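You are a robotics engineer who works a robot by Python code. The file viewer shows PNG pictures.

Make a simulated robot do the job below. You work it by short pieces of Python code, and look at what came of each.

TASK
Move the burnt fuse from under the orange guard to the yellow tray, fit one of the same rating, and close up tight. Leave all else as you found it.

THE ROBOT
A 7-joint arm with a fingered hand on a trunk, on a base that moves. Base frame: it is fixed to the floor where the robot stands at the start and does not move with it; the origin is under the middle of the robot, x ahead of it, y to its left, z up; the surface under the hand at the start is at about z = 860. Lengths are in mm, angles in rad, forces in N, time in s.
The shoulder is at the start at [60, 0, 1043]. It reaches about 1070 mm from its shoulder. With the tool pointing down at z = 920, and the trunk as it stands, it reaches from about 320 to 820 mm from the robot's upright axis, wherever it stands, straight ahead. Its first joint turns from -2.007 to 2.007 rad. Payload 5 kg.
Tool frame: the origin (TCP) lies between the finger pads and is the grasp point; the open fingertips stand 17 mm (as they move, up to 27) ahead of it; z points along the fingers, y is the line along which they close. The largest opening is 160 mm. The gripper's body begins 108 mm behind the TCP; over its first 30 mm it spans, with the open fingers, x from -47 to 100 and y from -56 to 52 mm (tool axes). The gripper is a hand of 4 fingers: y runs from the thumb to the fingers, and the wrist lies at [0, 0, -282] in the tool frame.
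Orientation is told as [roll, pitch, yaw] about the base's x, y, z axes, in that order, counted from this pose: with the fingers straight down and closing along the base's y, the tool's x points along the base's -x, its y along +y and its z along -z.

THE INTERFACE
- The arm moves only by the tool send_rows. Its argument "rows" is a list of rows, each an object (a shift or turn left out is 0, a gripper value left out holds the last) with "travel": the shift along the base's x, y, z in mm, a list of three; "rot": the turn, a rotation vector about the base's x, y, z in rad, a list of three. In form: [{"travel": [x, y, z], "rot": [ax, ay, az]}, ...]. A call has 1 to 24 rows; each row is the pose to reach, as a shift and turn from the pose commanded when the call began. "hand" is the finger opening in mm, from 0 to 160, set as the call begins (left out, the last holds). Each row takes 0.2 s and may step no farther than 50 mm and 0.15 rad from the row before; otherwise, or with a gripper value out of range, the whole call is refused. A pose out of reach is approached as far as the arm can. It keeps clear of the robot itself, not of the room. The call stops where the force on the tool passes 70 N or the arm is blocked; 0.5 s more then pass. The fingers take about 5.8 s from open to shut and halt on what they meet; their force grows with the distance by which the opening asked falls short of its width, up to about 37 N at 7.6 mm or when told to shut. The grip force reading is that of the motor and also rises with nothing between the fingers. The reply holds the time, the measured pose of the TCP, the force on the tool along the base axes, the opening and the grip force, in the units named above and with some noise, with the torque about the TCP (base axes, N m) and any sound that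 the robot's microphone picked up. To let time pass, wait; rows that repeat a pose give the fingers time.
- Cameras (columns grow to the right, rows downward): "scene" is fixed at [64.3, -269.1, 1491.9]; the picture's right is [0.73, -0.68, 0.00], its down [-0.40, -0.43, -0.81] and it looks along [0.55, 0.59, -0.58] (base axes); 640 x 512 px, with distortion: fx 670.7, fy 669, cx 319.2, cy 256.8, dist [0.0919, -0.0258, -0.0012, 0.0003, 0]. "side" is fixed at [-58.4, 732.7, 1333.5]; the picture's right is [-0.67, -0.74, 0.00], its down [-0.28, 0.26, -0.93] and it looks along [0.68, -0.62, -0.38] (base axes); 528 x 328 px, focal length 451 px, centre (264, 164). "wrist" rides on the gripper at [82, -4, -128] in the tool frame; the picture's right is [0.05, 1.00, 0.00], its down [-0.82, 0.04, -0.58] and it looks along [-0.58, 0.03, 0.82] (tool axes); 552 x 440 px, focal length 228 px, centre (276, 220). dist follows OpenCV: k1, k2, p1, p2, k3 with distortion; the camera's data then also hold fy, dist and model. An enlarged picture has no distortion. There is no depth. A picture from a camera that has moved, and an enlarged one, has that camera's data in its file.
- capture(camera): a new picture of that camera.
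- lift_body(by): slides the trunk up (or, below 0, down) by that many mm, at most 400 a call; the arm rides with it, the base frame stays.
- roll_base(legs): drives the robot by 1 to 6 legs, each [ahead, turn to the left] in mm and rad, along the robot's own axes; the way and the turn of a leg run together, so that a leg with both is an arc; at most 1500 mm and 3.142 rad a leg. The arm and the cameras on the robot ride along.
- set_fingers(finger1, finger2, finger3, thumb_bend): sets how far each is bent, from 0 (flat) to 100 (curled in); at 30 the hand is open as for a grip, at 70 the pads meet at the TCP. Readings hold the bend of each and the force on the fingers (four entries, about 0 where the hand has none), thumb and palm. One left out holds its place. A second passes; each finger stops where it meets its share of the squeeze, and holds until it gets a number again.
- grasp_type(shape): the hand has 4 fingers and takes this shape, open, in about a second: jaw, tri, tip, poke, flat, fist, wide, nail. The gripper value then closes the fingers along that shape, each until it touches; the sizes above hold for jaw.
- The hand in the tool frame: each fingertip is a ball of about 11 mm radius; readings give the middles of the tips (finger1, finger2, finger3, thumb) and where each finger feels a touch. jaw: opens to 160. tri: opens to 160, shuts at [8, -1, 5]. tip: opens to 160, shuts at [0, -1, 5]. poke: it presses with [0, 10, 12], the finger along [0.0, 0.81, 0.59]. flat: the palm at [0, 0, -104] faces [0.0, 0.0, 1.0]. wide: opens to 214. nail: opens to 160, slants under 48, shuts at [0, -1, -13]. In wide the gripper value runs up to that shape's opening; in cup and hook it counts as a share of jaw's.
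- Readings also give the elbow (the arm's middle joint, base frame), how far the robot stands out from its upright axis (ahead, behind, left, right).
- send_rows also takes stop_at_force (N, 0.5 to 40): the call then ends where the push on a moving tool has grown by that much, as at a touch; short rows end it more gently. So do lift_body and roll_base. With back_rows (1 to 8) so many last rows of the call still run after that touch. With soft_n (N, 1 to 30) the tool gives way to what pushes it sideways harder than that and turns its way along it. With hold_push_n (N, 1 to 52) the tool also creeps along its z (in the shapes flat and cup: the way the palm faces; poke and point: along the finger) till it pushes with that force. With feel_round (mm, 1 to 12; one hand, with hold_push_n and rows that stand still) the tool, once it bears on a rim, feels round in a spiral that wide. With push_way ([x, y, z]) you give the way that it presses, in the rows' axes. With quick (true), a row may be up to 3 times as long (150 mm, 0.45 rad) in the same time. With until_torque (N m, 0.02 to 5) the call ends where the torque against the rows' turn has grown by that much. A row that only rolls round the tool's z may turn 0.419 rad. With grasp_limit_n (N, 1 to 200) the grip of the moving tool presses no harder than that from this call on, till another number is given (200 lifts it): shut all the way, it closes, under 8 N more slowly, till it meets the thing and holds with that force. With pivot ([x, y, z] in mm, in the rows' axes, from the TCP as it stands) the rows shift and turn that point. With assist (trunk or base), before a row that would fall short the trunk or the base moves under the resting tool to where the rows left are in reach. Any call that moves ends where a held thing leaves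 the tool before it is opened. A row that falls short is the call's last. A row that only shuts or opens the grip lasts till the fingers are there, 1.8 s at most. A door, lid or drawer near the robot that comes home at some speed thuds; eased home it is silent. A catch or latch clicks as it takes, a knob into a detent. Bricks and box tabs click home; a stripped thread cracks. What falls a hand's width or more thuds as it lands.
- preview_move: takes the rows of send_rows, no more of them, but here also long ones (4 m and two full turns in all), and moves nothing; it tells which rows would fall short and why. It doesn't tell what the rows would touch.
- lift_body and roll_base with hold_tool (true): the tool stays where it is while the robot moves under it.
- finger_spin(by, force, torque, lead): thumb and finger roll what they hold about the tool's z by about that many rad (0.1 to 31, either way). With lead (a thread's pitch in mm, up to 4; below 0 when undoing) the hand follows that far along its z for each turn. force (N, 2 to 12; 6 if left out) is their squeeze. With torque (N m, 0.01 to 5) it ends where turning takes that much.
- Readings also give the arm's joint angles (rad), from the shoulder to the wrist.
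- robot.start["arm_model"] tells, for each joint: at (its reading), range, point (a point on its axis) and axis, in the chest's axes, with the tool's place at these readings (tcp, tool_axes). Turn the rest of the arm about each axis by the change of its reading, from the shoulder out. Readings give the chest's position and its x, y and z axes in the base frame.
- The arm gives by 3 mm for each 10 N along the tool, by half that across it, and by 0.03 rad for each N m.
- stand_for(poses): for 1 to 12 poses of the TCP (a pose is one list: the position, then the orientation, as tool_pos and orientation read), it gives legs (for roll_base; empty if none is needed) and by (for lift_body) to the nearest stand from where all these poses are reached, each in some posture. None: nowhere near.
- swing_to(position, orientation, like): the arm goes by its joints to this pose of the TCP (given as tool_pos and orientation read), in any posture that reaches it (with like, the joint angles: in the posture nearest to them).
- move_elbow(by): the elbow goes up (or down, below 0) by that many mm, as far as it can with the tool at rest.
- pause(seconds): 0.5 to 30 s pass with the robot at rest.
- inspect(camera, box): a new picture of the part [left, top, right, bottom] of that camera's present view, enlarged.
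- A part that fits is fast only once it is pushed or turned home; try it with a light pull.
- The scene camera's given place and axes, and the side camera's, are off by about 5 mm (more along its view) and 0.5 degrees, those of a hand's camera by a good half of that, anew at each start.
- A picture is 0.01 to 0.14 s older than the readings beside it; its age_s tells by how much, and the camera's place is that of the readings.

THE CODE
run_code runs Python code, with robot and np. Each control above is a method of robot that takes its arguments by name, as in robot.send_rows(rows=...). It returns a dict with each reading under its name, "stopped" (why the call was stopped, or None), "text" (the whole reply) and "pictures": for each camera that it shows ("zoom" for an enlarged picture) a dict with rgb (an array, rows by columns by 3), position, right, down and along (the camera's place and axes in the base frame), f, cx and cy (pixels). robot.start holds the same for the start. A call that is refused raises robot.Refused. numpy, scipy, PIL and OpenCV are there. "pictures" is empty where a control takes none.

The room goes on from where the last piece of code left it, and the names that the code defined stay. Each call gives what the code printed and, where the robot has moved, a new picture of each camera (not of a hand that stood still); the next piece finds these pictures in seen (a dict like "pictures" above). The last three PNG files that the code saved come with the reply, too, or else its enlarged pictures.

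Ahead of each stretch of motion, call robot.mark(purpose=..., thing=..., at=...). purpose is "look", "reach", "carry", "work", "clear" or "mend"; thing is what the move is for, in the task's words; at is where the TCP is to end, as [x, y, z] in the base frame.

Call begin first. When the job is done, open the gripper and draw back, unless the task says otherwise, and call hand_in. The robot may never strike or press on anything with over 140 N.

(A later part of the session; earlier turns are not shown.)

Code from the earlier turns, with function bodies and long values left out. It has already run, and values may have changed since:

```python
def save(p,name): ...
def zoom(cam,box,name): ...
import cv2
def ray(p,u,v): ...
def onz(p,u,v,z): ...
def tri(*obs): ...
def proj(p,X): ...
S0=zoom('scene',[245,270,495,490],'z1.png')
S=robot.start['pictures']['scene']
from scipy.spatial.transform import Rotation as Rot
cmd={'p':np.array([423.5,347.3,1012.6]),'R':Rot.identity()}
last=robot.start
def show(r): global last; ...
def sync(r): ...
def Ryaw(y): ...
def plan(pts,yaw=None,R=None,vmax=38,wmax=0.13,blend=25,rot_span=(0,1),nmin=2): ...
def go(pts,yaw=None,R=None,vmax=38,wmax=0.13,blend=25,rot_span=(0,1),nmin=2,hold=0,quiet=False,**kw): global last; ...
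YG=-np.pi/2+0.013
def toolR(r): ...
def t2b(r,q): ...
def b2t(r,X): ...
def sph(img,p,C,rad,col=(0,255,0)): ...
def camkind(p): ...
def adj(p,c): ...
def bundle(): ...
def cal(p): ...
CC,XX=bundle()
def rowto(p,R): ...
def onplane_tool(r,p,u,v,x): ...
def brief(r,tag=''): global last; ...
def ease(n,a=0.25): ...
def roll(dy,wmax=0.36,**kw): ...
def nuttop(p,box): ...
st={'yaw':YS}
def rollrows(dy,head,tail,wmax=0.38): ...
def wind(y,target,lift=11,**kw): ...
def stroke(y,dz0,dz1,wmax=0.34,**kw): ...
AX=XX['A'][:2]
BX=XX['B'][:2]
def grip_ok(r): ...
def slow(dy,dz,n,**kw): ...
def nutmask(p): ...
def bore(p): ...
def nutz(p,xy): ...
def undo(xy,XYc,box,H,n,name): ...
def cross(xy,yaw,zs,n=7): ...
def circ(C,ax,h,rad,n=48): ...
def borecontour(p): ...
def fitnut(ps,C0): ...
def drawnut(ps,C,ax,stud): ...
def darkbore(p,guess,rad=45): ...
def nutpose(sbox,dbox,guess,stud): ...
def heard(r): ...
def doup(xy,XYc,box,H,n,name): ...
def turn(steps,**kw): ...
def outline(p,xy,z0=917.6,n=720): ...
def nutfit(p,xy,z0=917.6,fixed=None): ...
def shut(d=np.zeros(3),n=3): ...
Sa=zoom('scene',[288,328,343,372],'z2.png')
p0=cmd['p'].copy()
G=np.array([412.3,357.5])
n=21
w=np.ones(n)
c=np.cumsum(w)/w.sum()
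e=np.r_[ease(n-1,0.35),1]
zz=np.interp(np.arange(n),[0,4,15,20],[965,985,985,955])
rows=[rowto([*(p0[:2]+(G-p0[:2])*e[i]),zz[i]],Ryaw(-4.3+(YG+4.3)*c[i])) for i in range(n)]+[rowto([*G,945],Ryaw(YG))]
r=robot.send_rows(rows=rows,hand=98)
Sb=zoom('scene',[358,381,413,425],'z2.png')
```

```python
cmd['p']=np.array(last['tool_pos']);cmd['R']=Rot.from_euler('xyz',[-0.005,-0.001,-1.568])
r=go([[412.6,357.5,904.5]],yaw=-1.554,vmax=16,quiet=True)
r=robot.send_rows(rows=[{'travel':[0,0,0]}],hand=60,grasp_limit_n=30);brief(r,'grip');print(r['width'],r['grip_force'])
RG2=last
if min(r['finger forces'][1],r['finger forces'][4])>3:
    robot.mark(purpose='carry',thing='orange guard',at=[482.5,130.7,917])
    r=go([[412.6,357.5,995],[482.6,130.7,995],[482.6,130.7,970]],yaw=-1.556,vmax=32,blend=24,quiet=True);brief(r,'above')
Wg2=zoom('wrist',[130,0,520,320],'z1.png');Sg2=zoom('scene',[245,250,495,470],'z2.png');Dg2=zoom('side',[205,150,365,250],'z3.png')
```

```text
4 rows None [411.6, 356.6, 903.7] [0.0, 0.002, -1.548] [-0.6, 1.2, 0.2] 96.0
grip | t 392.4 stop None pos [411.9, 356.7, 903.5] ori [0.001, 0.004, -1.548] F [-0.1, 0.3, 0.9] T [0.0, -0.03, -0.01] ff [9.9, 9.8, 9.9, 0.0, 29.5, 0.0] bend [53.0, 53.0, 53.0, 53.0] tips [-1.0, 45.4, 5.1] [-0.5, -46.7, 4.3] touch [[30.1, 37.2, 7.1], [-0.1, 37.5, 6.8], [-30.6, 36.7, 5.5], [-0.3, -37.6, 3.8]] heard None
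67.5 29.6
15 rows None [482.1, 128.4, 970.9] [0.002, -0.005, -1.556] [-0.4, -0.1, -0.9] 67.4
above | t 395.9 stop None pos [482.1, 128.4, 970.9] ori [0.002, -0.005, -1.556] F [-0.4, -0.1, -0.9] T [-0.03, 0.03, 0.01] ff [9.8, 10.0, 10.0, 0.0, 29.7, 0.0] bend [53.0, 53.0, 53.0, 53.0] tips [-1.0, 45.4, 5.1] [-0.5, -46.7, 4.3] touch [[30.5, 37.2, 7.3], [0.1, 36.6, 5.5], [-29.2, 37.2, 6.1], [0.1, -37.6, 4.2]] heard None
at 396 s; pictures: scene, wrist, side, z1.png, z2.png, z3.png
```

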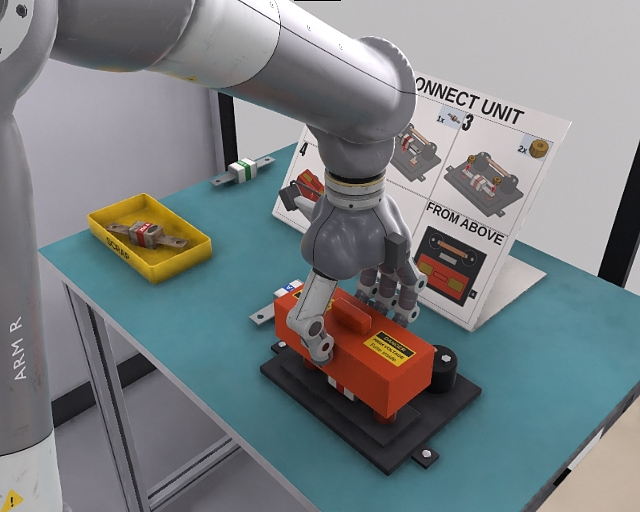

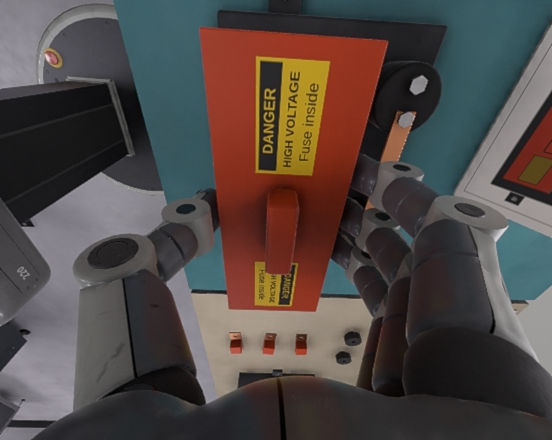

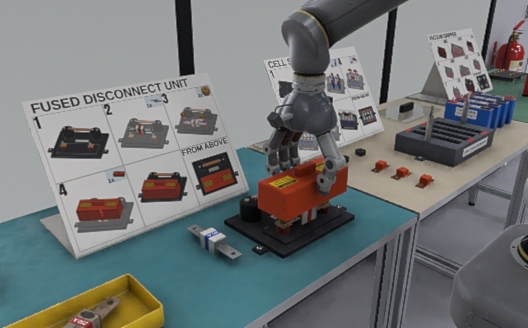

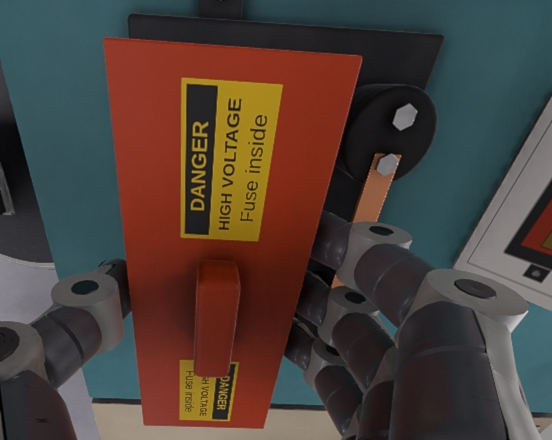

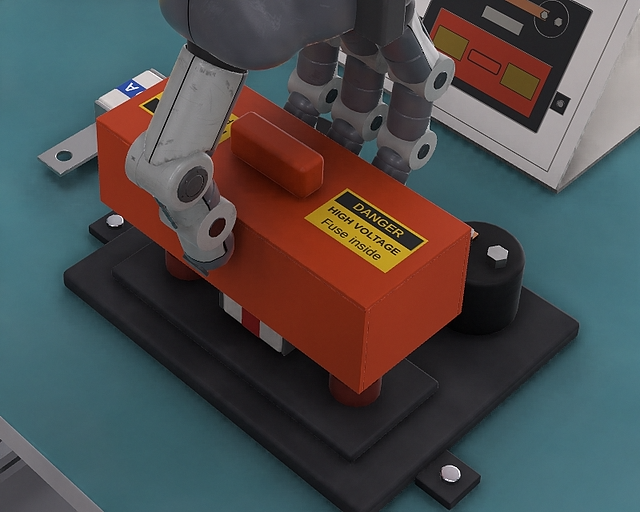

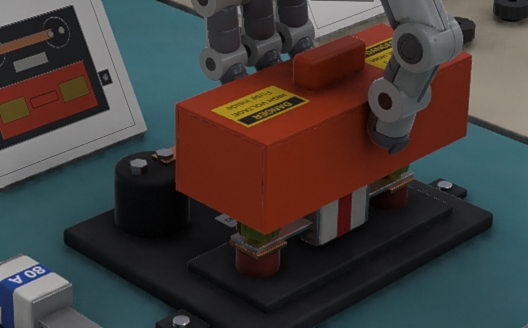

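```python
c1=tri((cal(Sg2),96,118),(cal(Dg2),267,145));c4=tri((cal(Sg2),365,308),(cal(Dg2),472,54));b1=tri((cal(Sg2),101,199),(cal(Dg2),266,234));b4=tri((cal(Sg2),358,394),(cal(Dg2),467,136))
for c,n in ((c1,'g1'),(c4,'g4'),(b1,'gb1'),(b4,'gb4')): print(n,c,c[0]-XX[n])
z=(c1[0][2]+c4[0][2])/2
for (u,v),n in zip([(104,38),(362,56),(264,428),(143,425)],['g1','g2','g3','g4']): print(n,onz(cal(Wg2),u,v,z)-XX[n])
print('g3 scene',onz(cal(Sg2),472,226,z)-XX['g3'],'g2 side',onz(cal(Dg2),176,104,z)-XX['g2'])
print('bolt check',onz(cal(Wg2),405.5,117,XX['bolt1'][2])-XX['bolt1'])
print('plinth',[onz(cal(Sg2),u,v,880) for u,v in [(113,268),(352,456),(439,382)]])
```

```text
g1 (array([445.3, 220.8, 984.2]), [0.1, 0.1]) [ 1.881  0.168 54.434]
g4 (array([446.8,  39.9, 985.8]), [0.5, 0.5]) [ 0.897  0.28  56.448]
gb1 (array([445.1, 220.3, 929.5]), [0.4, 0.4]) [ 2.212  0.224 54.795]
gb4 (array([446.1,  39.6, 930.2]), [0.1, 0.1]) [ 0.157 -0.274 56.081]
g1 [ 3.082  0.365 55.234]
g2 [ 1.906  0.093 54.984]
g3 [ 1.522  1.932 55.414]
g4 [ 1.355  1.244 55.648]
g3 scene [ 1.696  0.256 55.414] g2 side [-0.391  1.567 54.984]
bolt check [ 0.492 -0.049  0.   ]
plinth [array([448.288, 217.038, 880.   ]), array([450.108,  43.416, 880.   ]), array([515.43 ,  44.686, 880.   ])]
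at 396 s; pictures: none, as the robot has not moved
```

```python
robot.mark(purpose='carry',thing='orange guard',at=[481,128.5,915.5])
r=go([cmd['p']+[-1.3,-0.3,-8],cmd['p']+[-1.3,-0.3,-45]],R=Rot.from_rotvec([0.006,0,0.004])*cmd['R'],vmax=13,blend=3,quiet=True)
if not r['stopped']:
    r=go([cmd['p']+[0,0,-12]],vmax=2.5,stop_at_force=8,quiet=True);brief(r,'touch');print(heard(r))
Sg3=zoom('scene',[245,270,495,490],'z2.png');Dg3=zoom('side',[190,160,370,272],'z3.png')
```

```text
5 rows None [480.6, 129.6, 924.8] [0.005, 0.002, -1.548] [1.2, 0.1, -1.4] 67.4
7 rows stopped in row 7: the force on the tool changed by as much as was asked; the commanded pose now lies on the row's line, as far along as the tool got [480.7, 129.3, 914.7] [0.005, 0.002, -1.55] [-0.3, -0.8, 0.9] 67.4
touch | t 399.3 stop stopped in row 7: the force on the tool changed by as much as was asked; the commanded pose now lies on the row's line, as far along as the tool got pos [480.7, 129.3, 914.7] ori [0.005, 0.002, -1.55] F [-0.3, -0.8, 0.9] T [-0.02, -0.02, 0.02] ff [9.8, 10.2, 10.2, 0.0, 30.6, 0.1] bend [53.0, 53.0, 53.0, 53.0] tips [-1.0, 45.4, 5.1] [-0.5, -46.7, 4.3] touch [[29.3, 37.6, 6.2], [1.0, 37.0, 6.1], [-30.2, 36.4, 6.4], [0.5, -36.9, 3.8]] heard snap
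['heard: snap']
at 399 s; pictures: scene, wrist, side, z2.png, z3.png
```

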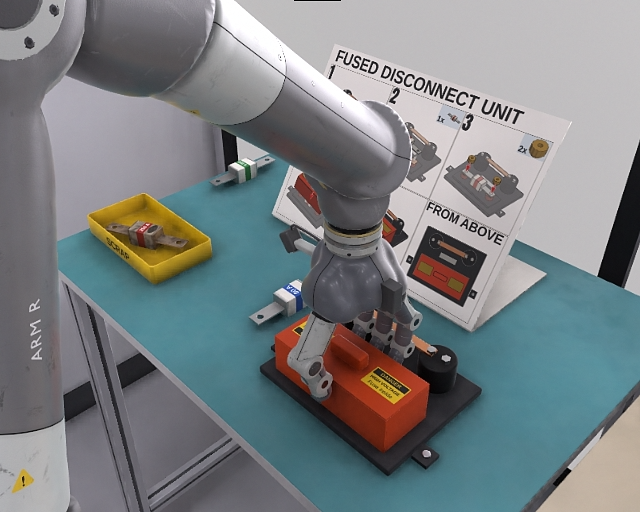

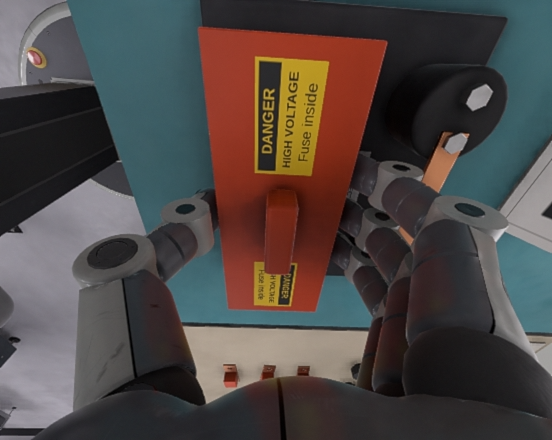

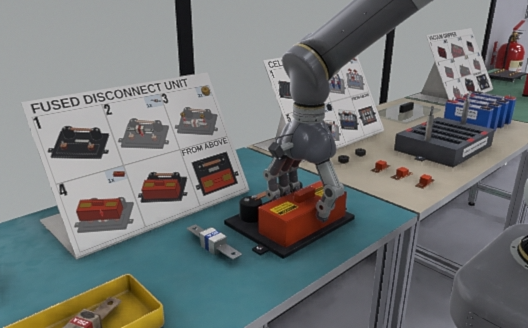

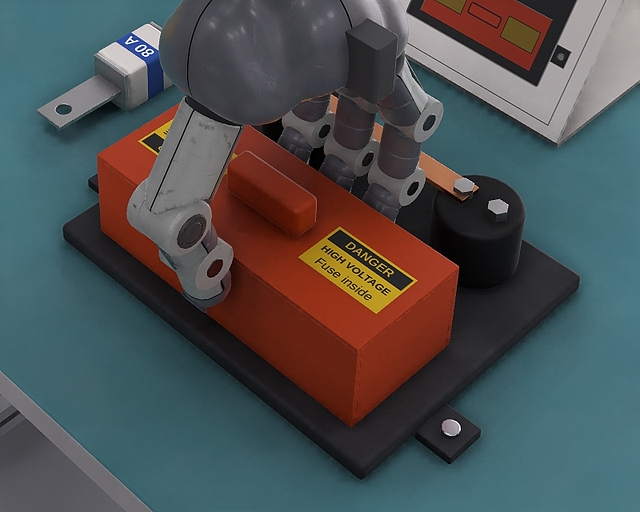

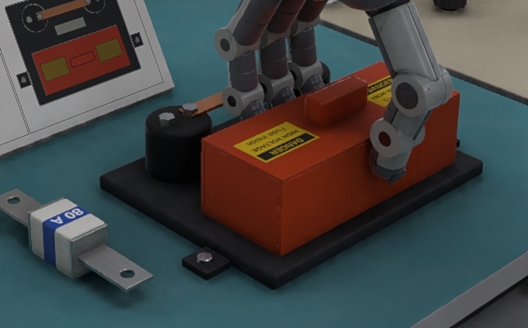

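```python
robot.mark(purpose='work',thing='orange guard',at=[480.7,129.3,916.5])
r=robot.send_rows(rows=[{'travel':[0,0,z]} for z in (0.7,1.4,2.0,2.0,2.0)]);brief(r,'pull');print(r.get('mean force'),heard(r))
cmd['p']=cmd['p']+[0,0,2]
Sg4=zoom('scene',[245,270,495,490],'z2.png')
def shift(a,b,box):
    f=lambda p:cv2.cvtColor(np.asarray(p['rgb']).astype(np.uint8),cv2.COLOR_RGB2GRAY)[box[1]:box[3],box[0]:box[2]].astype(np.float32)
    return cv2.phaseCorrelate(f(a),f(b))
print(shift(S0,Sg4,[295,225,423,321]),shift(S0,Sg3,[295,225,423,321]))
```

```text
pull | t 400.3 stop None pos [480.7, 129.3, 914.9] ori [0.005, 0.002, -1.55] F [-2.0, -1.4, -3.8] T [-0.01, -0.04, 0.0] ff [9.6, 10.0, 9.9, 0.0, 31.0, 0.0] bend [53.0, 53.0, 53.0, 53.0] tips [-1.0, 45.4, 5.1] [-0.5, -46.7, 4.3] touch [[29.6, 36.9, 5.8], [0.1, 36.9, 6.1], [-29.8, 37.5, 6.0], [0.3, -37.2, 4.2]] heard None
[-2.03, -2.57, -4.73] []
((0.04403581256318745, 0.02214439522942513), 0.9349589928363761) ((0.0620753261618745, 0.02416285793773909), 0.9369119585802158)
at 400 s; pictures: scene, wrist, side, z2.png
```

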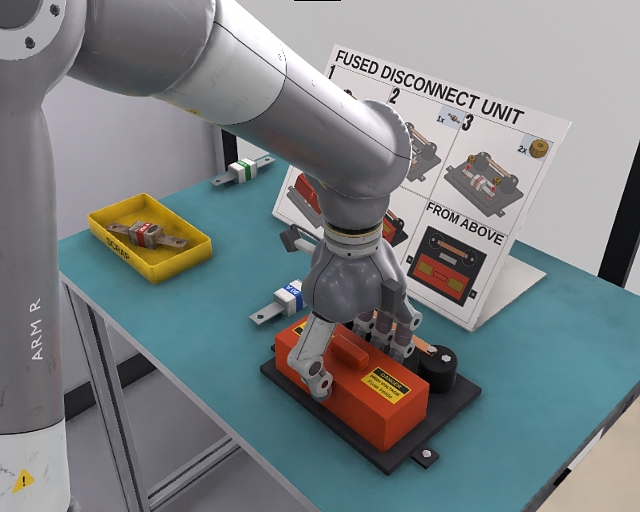

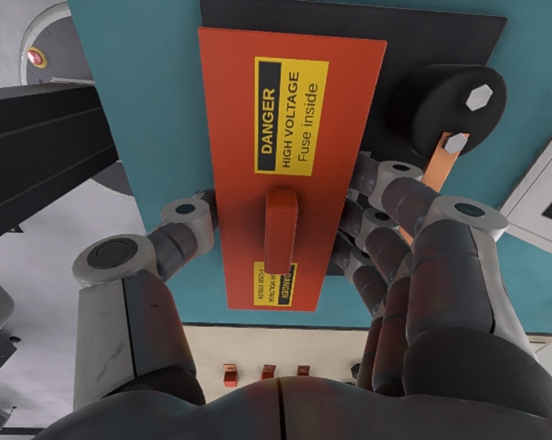

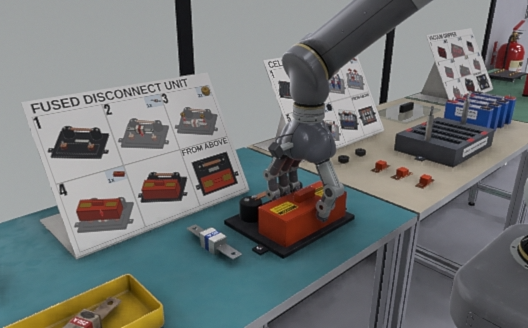

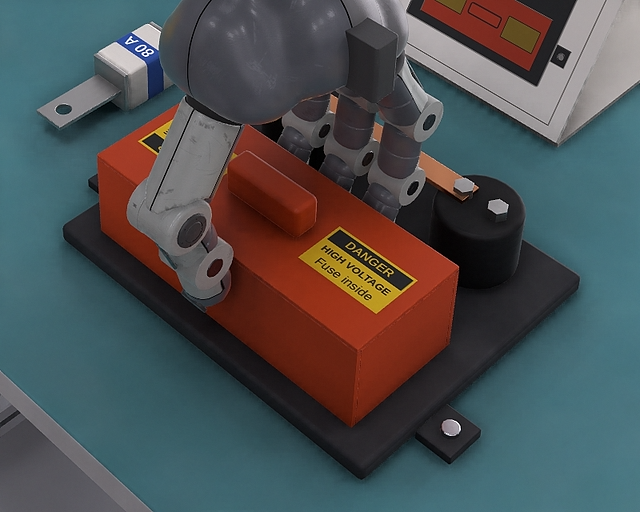

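```python
robot.mark(purpose='clear',thing='orange guard',at=[440,170,1060])
r=robot.send_rows(rows=[{'travel':[0,0,0]}],hand=96);brief(r,'open')
r=go([cmd['p']+[0,0,75],[440,170,1060]],vmax=26,blend=25,hand=140,quiet=True);brief(r,'back');print(heard(r))
Sg5=zoom('scene',[245,270,495,490],'z1.png');print(shift(S0,Sg5,[295,225,423,321]),'80A',shift(S0,Sg5,[30,30,158,126]))
T2=zoom('scene',[75,140,295,316],'z2.png')
e=seen['scene'] if False else robot.capture(camera='scene')['pictures']['scene']
print('160A',shift(S,e,[228,150,276,190]),'card',shift(S,e,[430,230,494,326]))
print('tray corner now',onz(cal(e),154,283,861),'before',onz(cal(S),150,288,861))
```

```text
open | t 401.9 stop None pos [480.8, 129.6, 914.8] ori [0.005, 0.002, -1.548] F [0.9, -0.2, 0.4] T [0.01, 0.02, 0.01] ff [0.0, 0.0, 0.0, 0.0, 0.0, 0.0] bend [46.0, 46.0, 46.0, 47.0] tips [0.5, 57.4, 7.6] [0.1, -60.4, 3.6] touch None heard None
9 rows None [441.1, 171.2, 1061.4] [0.0, 0.004, -1.549] [0.0, 0.8, -0.1] 139.0
back | t 404.1 stop None pos [441.1, 171.2, 1061.4] ori [0.0, 0.004, -1.549] F [0.0, 0.8, -0.1] T [-0.01, -0.01, -0.01] ff [0.0, 0.0, 0.1, 0.1, 0.0, 0.0] bend [35.0, 35.0, 35.0, 35.0] tips [0.3, 80.2, 5.0] [-0.6, -82.6, 4.3] touch None heard None
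[]
((0.04227349766475186, 0.03236320376083768), 0.9725426913549503) 80A ((0.007135102509565172, 0.02017440458452313), 0.8464510786191871)
160A ((-0.4862119329540455, -0.04175387349445714), 0.6256044541796049) card ((-0.010602794882984767, 0.017226602035563587), 0.998420083662495)
tray corner now [432.684 495.792 861.   ] before [421.845 489.267 861.   ]
at 404 s; pictures: scene, wrist, side, z1.png, z2.png
```

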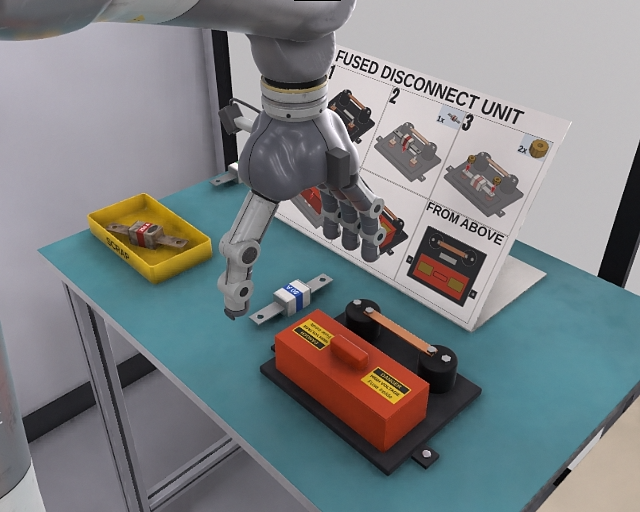

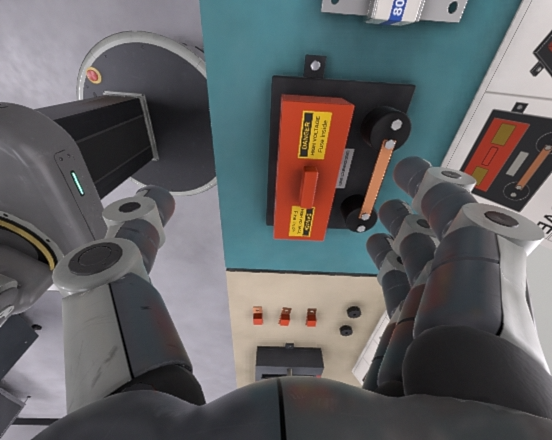

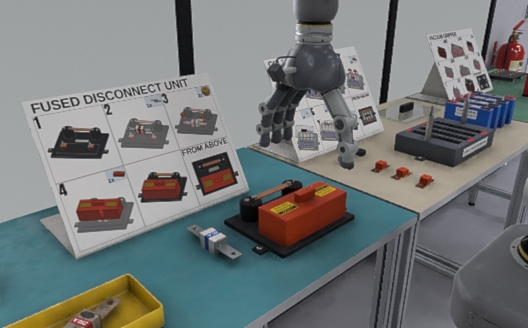

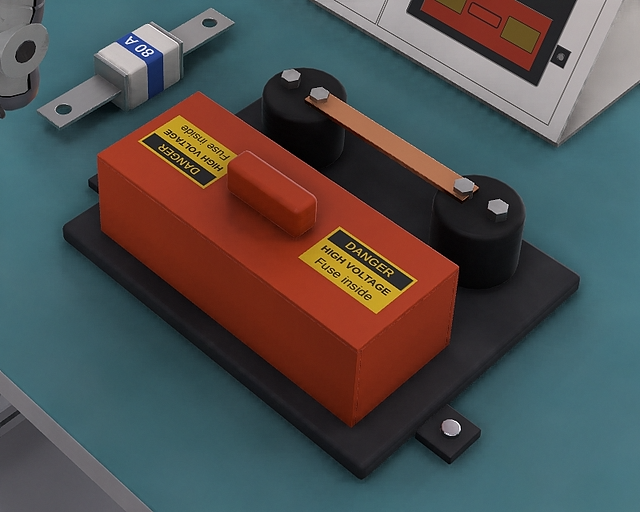

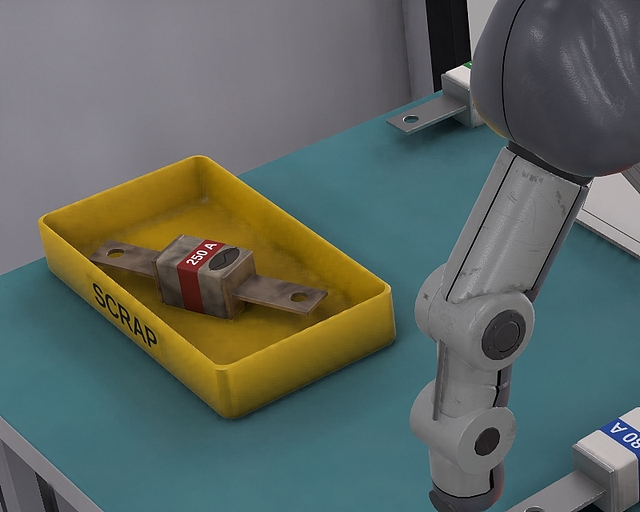

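Request:
hand_in()

```text
Handed in.
```

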